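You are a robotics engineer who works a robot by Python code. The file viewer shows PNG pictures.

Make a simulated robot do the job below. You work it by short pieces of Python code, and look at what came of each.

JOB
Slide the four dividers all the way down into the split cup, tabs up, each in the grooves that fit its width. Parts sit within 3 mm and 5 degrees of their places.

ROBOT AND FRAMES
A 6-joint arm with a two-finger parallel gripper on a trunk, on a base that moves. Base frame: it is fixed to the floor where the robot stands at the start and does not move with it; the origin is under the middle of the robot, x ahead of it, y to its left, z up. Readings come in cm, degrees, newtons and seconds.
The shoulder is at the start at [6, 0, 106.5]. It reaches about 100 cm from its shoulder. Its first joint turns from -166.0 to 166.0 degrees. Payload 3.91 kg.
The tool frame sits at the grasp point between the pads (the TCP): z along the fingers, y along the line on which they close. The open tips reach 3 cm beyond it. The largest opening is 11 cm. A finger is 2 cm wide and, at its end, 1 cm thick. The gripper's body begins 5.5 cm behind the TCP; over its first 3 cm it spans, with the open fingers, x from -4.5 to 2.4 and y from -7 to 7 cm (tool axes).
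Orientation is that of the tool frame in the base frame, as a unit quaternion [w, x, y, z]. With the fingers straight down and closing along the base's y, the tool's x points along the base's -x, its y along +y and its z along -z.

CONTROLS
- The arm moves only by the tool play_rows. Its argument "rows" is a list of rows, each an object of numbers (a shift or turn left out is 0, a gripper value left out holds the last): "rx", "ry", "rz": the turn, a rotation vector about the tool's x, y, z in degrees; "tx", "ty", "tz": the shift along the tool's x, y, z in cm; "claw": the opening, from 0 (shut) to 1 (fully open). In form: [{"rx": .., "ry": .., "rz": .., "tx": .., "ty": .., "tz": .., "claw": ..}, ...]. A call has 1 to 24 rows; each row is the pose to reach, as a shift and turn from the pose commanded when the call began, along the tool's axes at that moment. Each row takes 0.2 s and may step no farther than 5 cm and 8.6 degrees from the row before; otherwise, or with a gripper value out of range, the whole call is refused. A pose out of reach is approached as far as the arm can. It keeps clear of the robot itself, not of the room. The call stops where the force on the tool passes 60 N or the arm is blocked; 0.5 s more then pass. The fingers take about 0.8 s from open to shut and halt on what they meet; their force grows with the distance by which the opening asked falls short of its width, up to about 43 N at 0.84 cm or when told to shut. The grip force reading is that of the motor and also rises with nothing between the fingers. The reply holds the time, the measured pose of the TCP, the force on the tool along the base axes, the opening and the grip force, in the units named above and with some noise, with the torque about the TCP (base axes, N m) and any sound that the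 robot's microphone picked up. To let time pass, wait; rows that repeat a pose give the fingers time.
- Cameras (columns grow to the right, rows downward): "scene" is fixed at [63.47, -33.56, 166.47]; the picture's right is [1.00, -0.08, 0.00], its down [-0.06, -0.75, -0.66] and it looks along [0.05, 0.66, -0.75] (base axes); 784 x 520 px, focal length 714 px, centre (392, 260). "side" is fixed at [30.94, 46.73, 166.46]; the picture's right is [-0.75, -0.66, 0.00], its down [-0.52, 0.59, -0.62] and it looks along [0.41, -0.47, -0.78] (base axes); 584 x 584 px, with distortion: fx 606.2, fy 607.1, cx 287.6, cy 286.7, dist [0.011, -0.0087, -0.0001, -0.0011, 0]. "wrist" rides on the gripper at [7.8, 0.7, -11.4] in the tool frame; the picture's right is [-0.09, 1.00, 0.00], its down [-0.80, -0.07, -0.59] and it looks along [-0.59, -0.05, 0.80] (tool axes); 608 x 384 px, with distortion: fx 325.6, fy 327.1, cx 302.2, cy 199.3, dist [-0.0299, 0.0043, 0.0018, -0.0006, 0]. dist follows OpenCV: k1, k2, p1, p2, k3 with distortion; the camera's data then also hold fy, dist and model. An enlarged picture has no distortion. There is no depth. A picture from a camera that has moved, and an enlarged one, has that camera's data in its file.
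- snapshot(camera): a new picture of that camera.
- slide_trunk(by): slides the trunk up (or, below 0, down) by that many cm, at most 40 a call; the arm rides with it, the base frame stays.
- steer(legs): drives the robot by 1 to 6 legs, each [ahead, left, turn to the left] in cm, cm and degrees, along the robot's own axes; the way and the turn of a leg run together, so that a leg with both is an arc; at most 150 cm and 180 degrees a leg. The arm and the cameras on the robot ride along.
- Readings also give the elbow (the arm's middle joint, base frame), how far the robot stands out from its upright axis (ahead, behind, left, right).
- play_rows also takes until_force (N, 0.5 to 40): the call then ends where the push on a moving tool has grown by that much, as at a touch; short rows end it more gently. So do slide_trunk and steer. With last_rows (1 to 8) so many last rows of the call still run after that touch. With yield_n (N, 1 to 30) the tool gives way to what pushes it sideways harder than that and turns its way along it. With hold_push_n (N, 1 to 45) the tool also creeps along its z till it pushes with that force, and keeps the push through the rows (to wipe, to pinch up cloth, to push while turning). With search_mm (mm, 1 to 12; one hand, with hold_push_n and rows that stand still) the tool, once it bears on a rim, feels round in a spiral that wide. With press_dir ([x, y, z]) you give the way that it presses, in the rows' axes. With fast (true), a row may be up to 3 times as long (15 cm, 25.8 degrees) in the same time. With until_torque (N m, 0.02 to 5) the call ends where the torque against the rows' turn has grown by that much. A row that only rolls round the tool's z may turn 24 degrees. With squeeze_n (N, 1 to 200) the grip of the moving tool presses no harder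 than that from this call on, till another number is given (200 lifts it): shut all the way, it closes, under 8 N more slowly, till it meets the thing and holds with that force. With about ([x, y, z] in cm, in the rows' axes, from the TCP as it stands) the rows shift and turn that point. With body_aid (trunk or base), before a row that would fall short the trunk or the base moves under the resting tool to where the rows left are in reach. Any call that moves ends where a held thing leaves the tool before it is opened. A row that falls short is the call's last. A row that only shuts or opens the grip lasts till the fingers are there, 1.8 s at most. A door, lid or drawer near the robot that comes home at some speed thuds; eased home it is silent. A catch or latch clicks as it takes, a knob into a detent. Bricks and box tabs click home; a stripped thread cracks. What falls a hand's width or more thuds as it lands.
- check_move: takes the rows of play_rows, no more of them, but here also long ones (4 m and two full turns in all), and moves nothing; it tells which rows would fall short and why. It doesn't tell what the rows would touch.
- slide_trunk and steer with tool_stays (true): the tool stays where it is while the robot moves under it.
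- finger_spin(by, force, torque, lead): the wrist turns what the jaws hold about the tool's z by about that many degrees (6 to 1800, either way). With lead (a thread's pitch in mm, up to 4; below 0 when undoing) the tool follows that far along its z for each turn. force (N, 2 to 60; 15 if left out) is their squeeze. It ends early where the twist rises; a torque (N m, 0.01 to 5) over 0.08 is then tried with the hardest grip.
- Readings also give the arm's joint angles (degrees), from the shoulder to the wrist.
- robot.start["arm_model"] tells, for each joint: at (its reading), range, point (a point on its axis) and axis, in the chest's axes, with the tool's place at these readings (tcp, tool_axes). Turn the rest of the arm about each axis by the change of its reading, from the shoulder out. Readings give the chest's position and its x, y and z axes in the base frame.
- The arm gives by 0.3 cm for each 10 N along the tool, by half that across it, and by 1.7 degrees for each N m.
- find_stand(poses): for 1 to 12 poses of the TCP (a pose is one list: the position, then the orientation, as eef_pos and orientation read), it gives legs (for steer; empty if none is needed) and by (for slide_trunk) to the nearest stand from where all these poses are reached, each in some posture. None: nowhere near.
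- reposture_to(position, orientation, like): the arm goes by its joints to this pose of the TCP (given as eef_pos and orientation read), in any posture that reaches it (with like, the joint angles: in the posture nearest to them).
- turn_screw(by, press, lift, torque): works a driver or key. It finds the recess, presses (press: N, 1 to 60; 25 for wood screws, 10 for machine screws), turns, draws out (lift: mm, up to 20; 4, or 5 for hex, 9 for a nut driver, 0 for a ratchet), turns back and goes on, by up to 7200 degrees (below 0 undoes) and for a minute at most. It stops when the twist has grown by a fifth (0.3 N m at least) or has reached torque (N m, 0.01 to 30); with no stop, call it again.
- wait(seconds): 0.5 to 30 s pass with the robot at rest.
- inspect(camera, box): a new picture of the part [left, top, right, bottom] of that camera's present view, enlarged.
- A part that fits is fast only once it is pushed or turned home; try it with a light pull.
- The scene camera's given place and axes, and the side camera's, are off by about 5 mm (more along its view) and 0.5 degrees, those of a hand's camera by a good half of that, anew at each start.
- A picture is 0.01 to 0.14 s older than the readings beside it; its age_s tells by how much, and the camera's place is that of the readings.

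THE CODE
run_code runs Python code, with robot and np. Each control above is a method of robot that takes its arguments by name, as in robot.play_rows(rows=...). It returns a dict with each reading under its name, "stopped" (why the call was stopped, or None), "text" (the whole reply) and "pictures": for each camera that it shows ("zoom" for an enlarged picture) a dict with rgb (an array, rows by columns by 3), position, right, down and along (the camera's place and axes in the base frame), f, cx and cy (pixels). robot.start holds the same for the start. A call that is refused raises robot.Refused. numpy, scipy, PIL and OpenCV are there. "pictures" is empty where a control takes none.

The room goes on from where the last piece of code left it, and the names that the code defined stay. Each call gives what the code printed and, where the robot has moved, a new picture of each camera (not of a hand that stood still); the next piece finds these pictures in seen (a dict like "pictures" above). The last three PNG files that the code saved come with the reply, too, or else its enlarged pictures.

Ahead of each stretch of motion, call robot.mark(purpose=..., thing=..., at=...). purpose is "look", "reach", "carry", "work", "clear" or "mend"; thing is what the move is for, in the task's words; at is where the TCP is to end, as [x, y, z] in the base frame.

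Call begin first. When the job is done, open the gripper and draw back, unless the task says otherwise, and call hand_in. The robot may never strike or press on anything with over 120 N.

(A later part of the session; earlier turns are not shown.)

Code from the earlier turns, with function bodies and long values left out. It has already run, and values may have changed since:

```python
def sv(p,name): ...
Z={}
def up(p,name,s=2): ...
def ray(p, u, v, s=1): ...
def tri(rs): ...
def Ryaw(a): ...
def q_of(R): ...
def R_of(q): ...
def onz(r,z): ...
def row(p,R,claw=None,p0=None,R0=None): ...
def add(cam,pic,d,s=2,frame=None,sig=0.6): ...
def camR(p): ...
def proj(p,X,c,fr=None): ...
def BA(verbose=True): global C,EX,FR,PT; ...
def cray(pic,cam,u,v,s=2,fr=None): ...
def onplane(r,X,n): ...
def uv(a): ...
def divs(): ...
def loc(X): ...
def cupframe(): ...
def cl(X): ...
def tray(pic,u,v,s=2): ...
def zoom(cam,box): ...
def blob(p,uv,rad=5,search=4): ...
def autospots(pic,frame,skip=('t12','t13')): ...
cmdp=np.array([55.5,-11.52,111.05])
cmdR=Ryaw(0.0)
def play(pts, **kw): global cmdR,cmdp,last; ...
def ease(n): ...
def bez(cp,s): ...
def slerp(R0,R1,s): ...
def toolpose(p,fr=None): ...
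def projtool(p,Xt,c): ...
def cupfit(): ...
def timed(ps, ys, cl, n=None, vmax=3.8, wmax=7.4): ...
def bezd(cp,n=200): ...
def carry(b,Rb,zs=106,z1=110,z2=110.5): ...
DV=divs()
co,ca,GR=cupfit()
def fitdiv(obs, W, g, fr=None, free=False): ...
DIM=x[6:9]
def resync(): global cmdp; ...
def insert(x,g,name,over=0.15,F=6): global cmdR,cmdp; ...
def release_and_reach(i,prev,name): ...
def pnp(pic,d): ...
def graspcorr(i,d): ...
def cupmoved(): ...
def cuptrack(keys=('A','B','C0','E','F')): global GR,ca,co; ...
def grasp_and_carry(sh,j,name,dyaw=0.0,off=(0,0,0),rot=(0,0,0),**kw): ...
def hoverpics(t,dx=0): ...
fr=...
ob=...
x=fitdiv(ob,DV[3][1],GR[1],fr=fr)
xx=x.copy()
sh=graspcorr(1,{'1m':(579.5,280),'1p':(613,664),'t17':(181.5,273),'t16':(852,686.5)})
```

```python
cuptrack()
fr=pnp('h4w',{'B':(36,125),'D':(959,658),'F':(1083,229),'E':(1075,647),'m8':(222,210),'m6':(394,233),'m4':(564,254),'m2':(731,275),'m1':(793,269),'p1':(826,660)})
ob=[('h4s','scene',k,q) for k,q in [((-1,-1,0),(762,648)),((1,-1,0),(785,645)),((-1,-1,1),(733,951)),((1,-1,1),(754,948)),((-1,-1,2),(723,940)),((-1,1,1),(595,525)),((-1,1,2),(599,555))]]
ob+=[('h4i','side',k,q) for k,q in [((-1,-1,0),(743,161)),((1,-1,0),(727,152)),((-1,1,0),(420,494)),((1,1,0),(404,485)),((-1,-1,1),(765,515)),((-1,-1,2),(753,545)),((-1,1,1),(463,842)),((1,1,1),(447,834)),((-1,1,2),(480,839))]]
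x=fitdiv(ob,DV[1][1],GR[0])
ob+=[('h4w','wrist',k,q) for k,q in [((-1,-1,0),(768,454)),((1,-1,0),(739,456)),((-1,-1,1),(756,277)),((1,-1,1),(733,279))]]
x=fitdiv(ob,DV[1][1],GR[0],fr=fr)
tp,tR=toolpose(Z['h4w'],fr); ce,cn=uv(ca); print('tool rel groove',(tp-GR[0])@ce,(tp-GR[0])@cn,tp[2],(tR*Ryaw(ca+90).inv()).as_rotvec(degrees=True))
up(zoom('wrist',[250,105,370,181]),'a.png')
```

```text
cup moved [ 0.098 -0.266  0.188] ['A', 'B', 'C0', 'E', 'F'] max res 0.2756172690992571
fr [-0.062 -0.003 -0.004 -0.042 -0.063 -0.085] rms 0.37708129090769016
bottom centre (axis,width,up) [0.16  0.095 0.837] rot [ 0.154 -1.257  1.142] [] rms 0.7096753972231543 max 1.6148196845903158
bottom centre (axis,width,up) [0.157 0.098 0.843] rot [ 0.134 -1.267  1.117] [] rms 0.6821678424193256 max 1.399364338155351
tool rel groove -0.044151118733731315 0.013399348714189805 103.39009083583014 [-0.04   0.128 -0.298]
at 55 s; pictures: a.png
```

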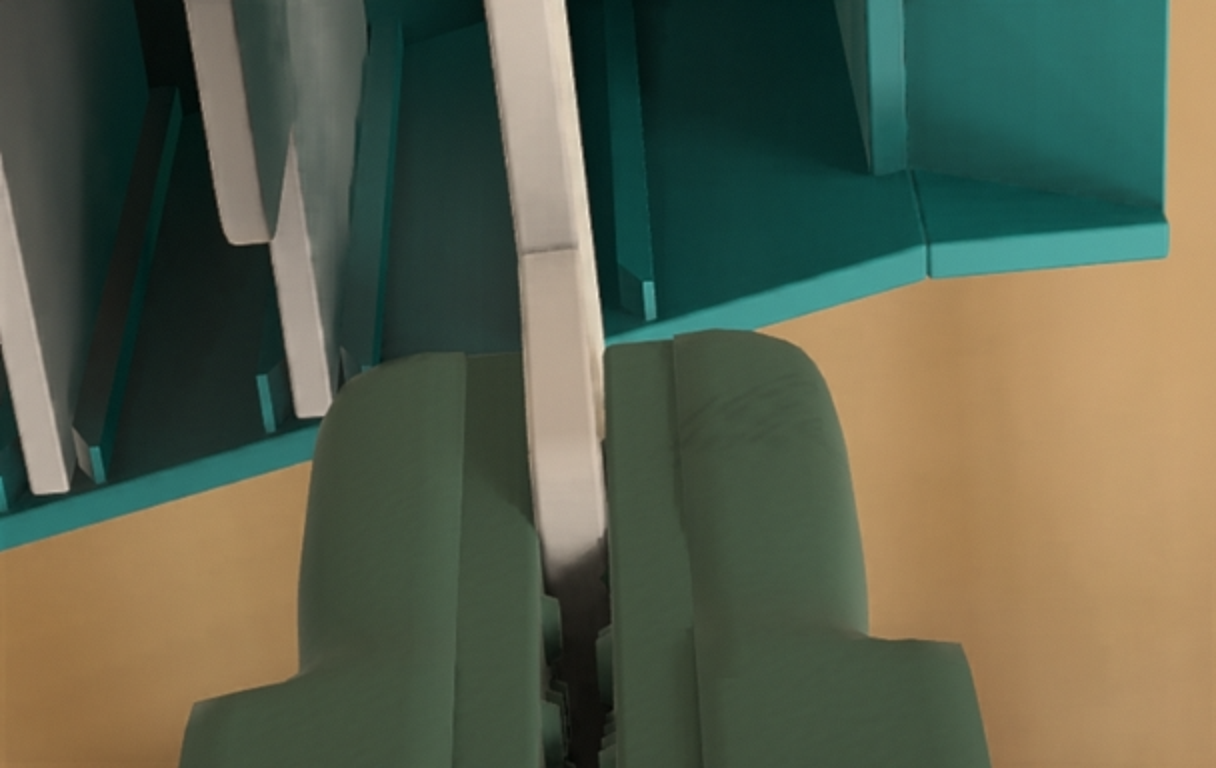

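```python
xx=x.copy(); xx[0]*=1.0; xx[1]*=0.5; xx[3:]*=0.85
r=insert(xx,GR[0],'narrowest divider')
Z['i4w']=zoom('wrist',[80,20,430,241]);Z['i4i']=zoom('side',[155,235,275,355])
up(Z['i4w'],'a.png');up(Z['i4i'],'b.png')
```

```text
shift [ 0.05  -0.024  0.   ] depth 8.202982071689675 21
stopped stopped in row 21: the force on the tool changed by as much as was asked; the commanded pose now lies on the row's line, as far along as the tool got | cmd [ 74.638  10.262 103.3  ] | eef [74.7, 10.19, 95.37] rot err [-0.382  1.116 -1.097] | F [0.2, -0.1, -0.6] T [0.06, -0.01, -0.03] open 0.16 43.5 t 59.5
time_s: 59.5
eef_pos: [74.7, 10.19, 95.37]
orientation: [0.009, 0.736, -0.677, -0.005]
force: [0.2, -0.1, -0.6]
wrist_torque: [0.06, -0.01, -0.03]
opening: 0.16
gripper_force: 43.5
joint angles: [-16.8, 48.6, 0.0, 72.2, -0.1, 60.3, -78.1]
elbow: [45.74, 8.23, 138.49]
joints allow a turn about the tool's z of: [250.0, -90.0]
trunk travel left (down, up): [-48.0, 6.0]
robot x, y, heading: [12.27, 0.01, -0.2]
stands out: [68.5, 28.0, 28.0, 28.0]
chest position: [12.19, 0.1, 106.5]
chest axes: [[1.0, -0.001, -0.0016], [0.001, 1.0, -0.0005], [0.0016, 0.0005, 1.0]]
stopped in row 21: the force on the tool changed by as much as was asked; the commanded pose now lies on the row's line, as far along as the tool got
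tool [74.631 10.106 95.26 ] cmd [ 74.638  10.262 103.3  ]
at 59 s; pictures: scene, wrist, side, a.png, b.png
```

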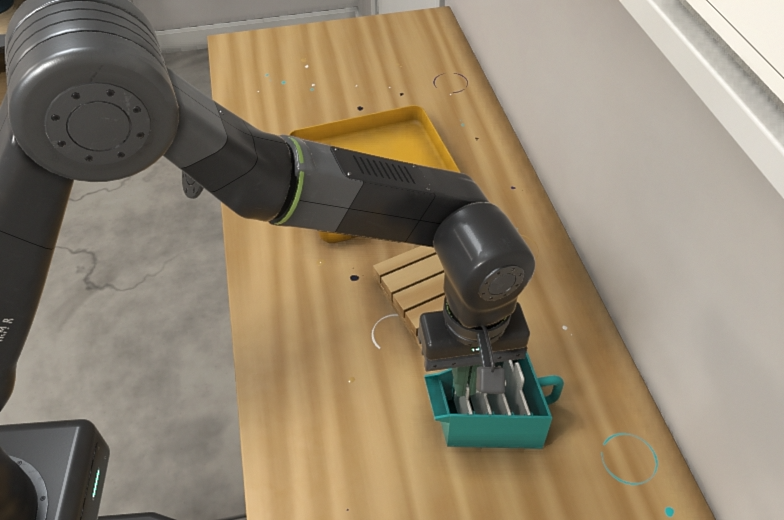

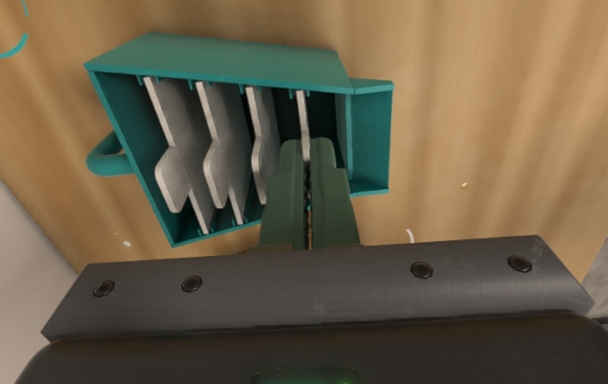

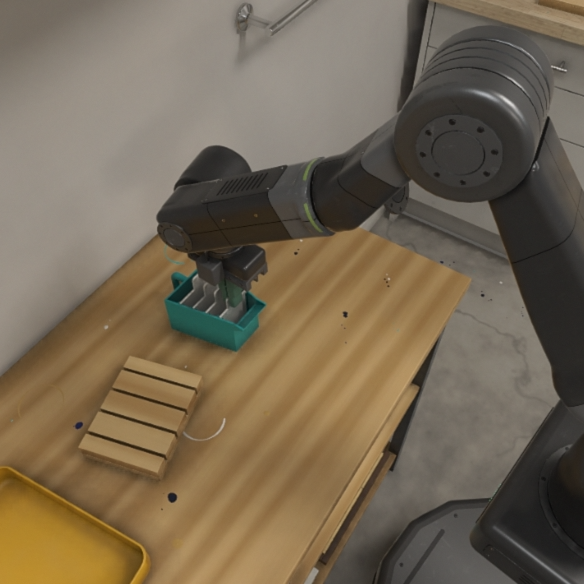

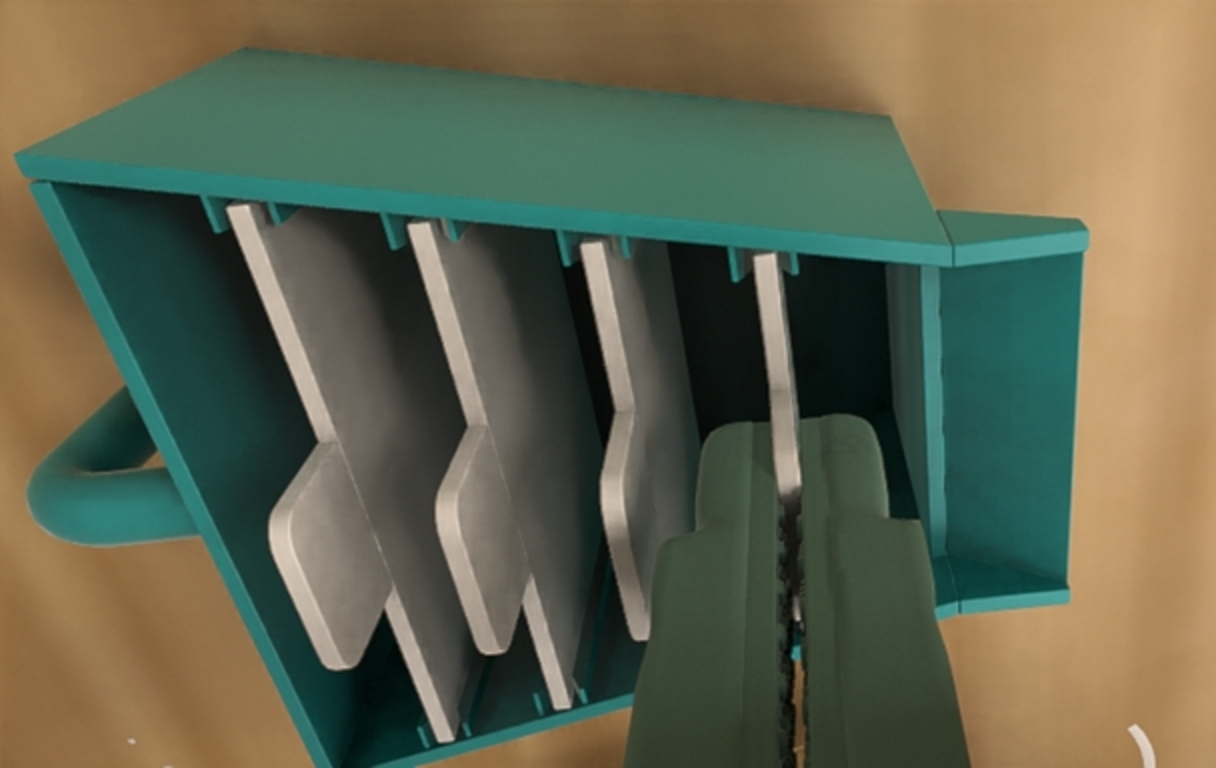

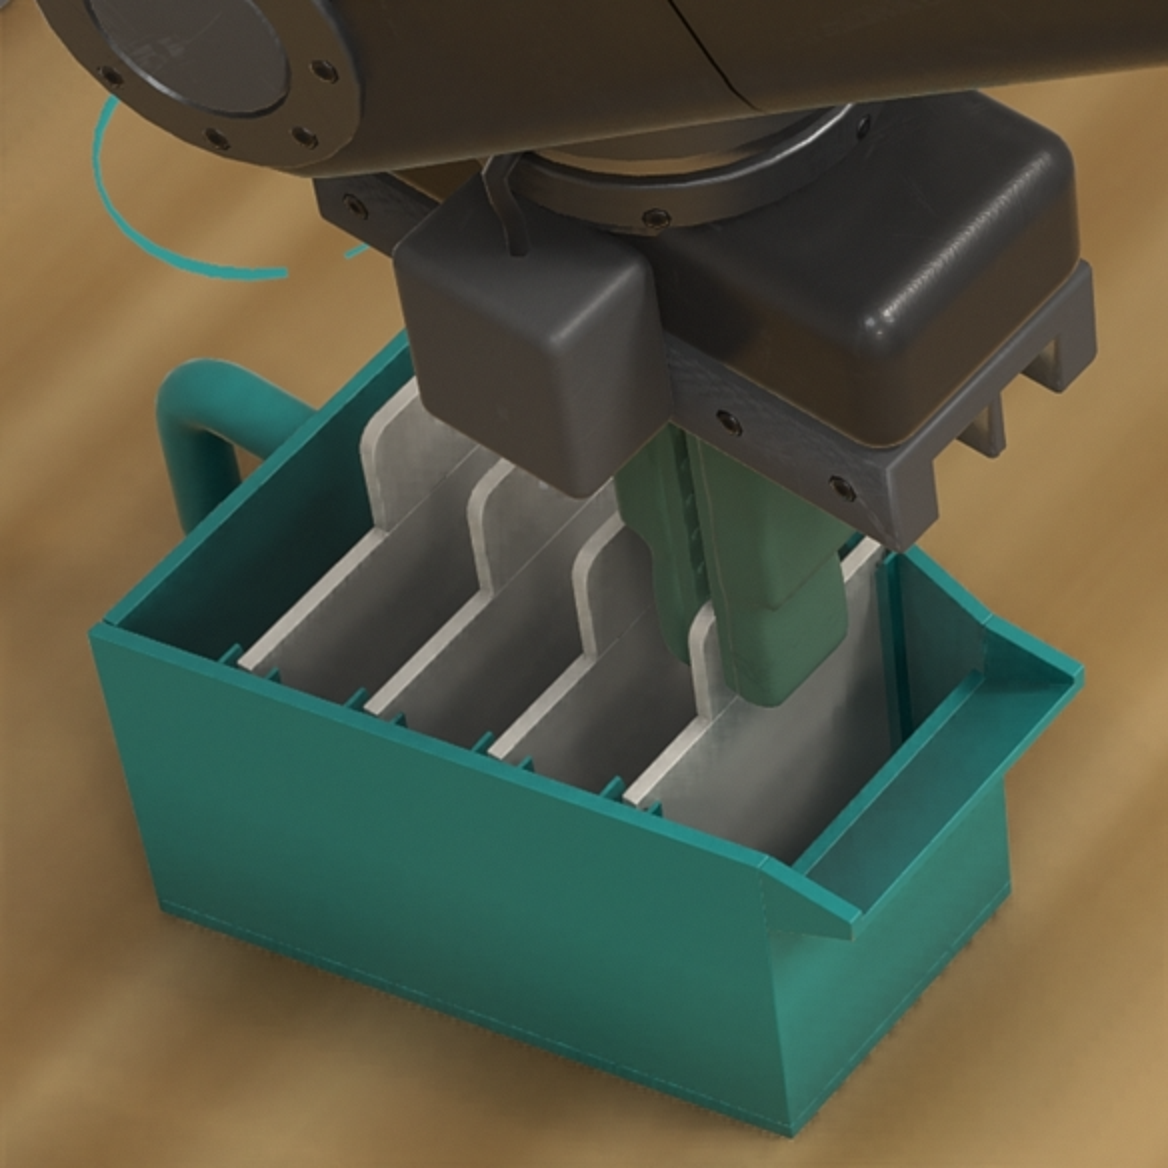

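```python
a=cmdp.copy(); tg=np.array([63.,5.,110.])
robot.mark(purpose='clear',thing='narrowest divider',at=[*map(float,tg)])
play([(a,cmdR,0.12)])
ps=np.vstack([bezd([a,[*a[:2],99.5]],50)[:-1],bezd([[*a[:2],99.5],[*a[:2],107],tg])])
cl_=np.interp(ps[:,2],[100.5,109],[0.12,1.0])
r=play([(p,cmdR,c) for p,_,c in timed(ps,ps[:,0]*0,cl_)])
Z['fs']=cuptrack(); Z['fi']=zoom('side',[160,252,270,362])
up(Z['fs'],'a.png');up(Z['fi'],'b.png')
```

```text
stopped None | cmd [74.687 10.238 95.3  ] | eef [74.67, 10.22, 95.34] rot err [-0.159  0.057 -0.146] | F [-1.0, -0.1, -0.5] T [0.0, 0.01, -0.02] open 1.39 0.1 t 60.2
stopped None | cmd [ 63.   5. 110.] | eef [63.13, 5.02, 110.06] rot err [-0.244  0.135 -0.146] | F [0.6, 1.3, 0.6] T [0.0, 0.0, 0.03] open 10.74 0.0 t 63.3
cup moved [ 0.151 -0.227  0.359] ['A', 'B', 'C0', 'E', 'F'] max res 0.18792710696777704
at 63 s; pictures: scene, wrist, side, a.png, b.png
```

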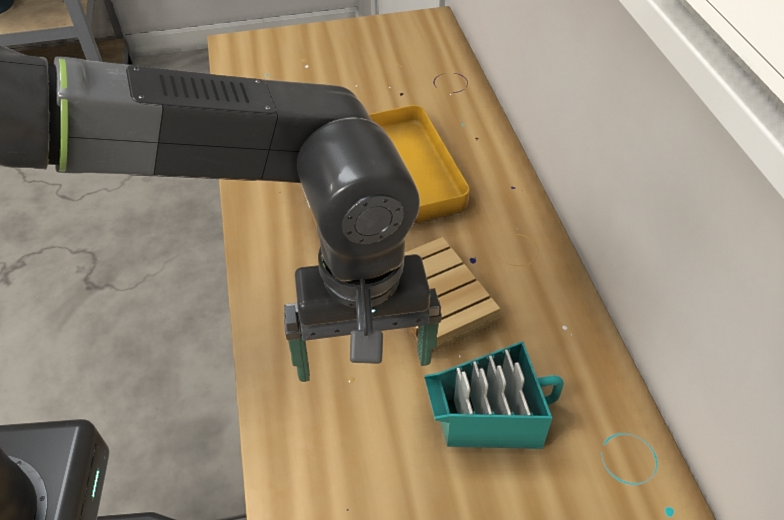

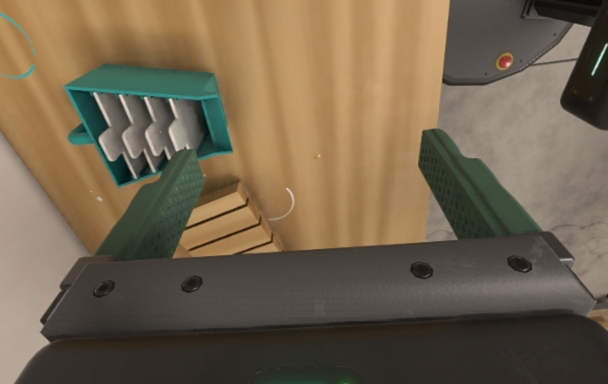

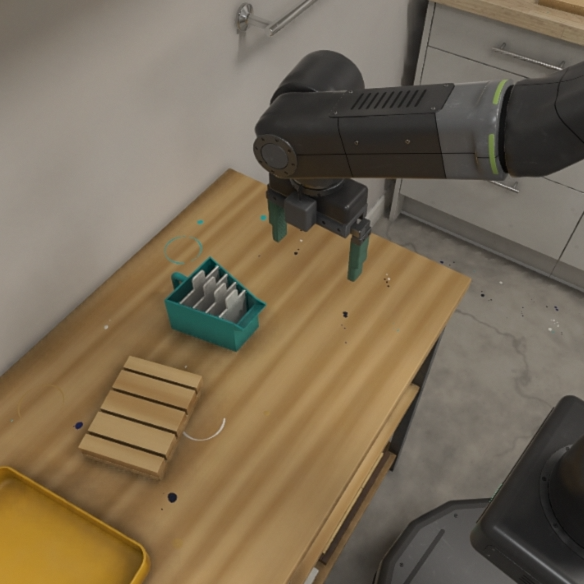

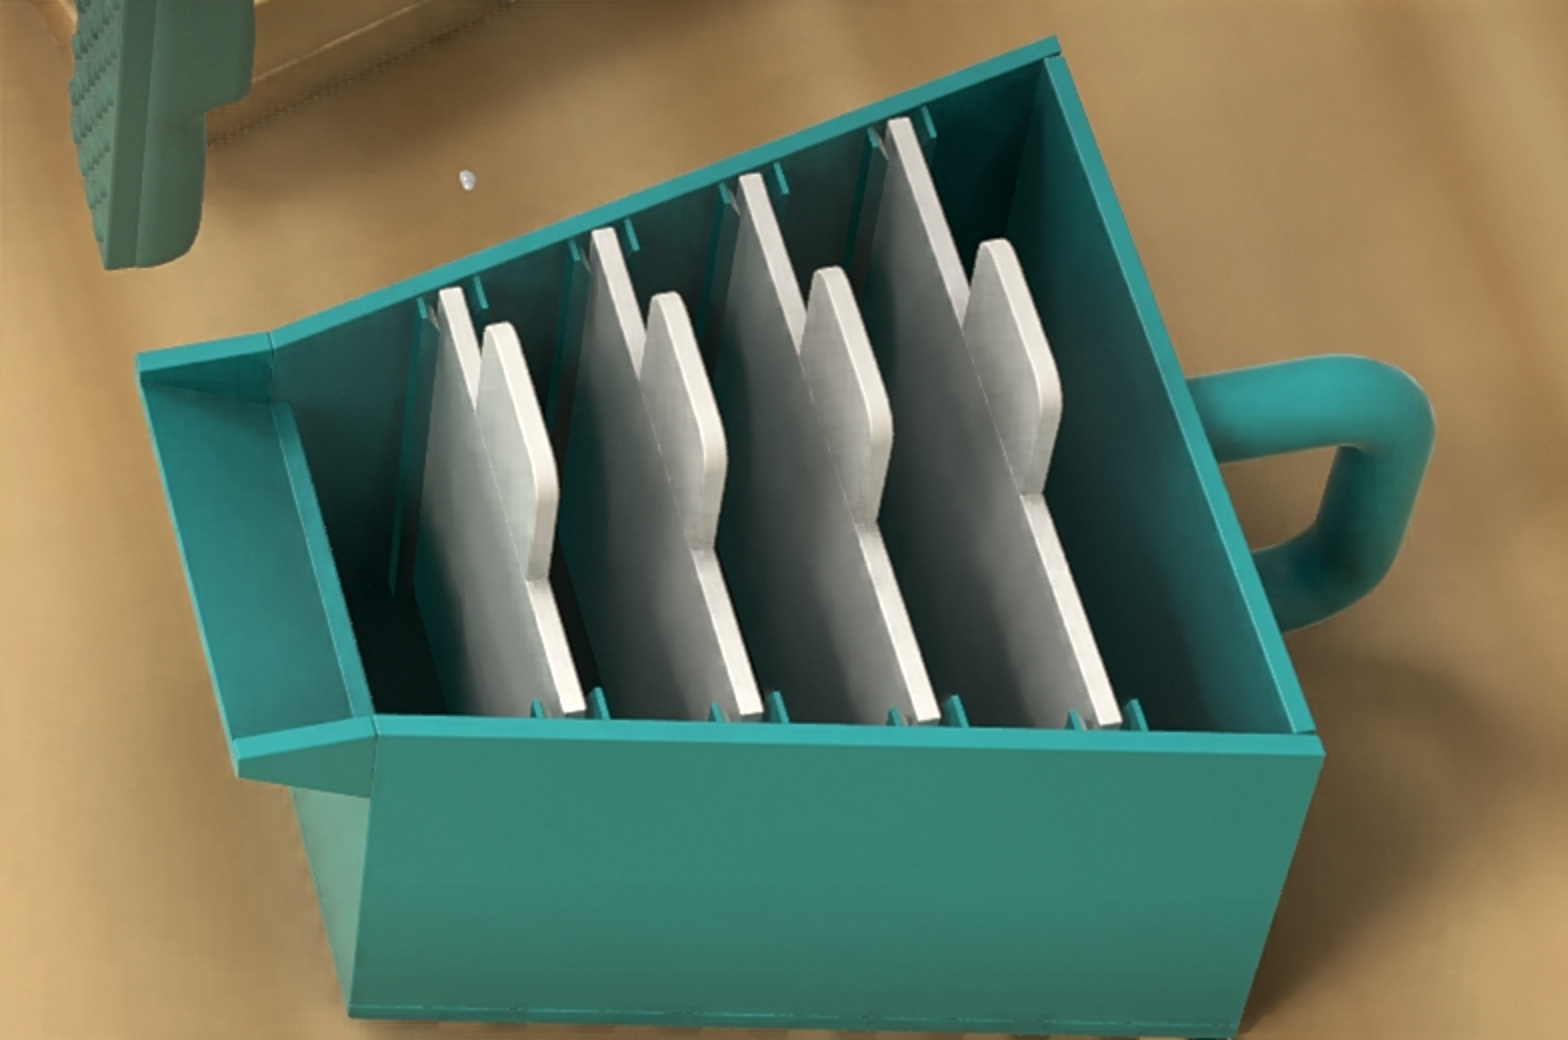

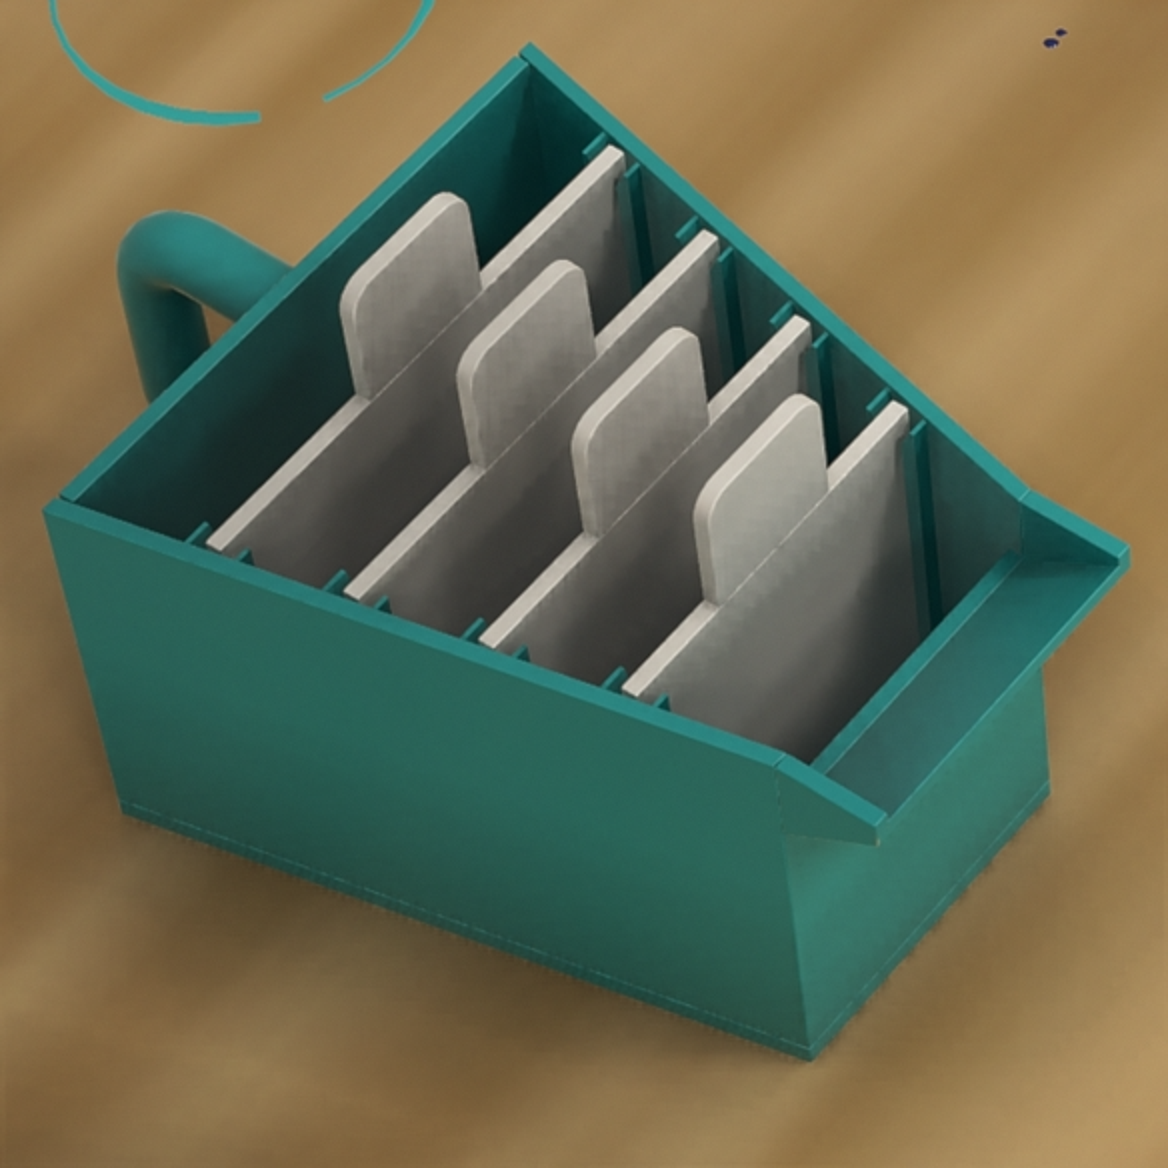

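```python
ce,cn=uv(ca)
E=[(((450,288),(629,691)),((575,711),(901,405))),(((603,229),(486,644)),((752,712),(802,320))),(((750,175),(351,595)),((929,719),(710,234))),(((898,119),(214,546)),((1111,723),(617,149)))]
for j,e in enumerate(E):
    X=[tri([cray('fs','scene',*a),cray('fi','side',*b)])[0] for a,b in e]; m=(X[0]+X[1])/2; d=X[0]-X[1]
    print(j,'width %.2f  off axis %.3f across %.3f  bottom above table %.3f  yaw %.2f  roll %.2f'%(np.linalg.norm(d),(m-GR[j])@ce,(m-GR[j])@cn,m[2]-DIM[0]-PT['C0'][2],np.degrees(np.arctan2(-d@ce,d@cn)),np.degrees(np.arctan2(d[2],d@cn))))
```

```text
0 width 6.36  off axis 0.014 across 0.008  bottom above table 0.410  yaw 0.13  roll 0.26
1 width 7.31  off axis 0.021 across 0.046  bottom above table 0.396  yaw -0.15  roll 0.03
2 width 8.28  off axis -0.021 across 0.016  bottom above table 0.400  yaw -0.06  roll 0.06
3 width 9.25  off axis -0.024 across 0.006  bottom above table 0.415  yaw 0.07  roll 0.09
at 63 s; pictures: none, as the robot has not moved
```

Request:
hand_in()

```text
Handed in.
```

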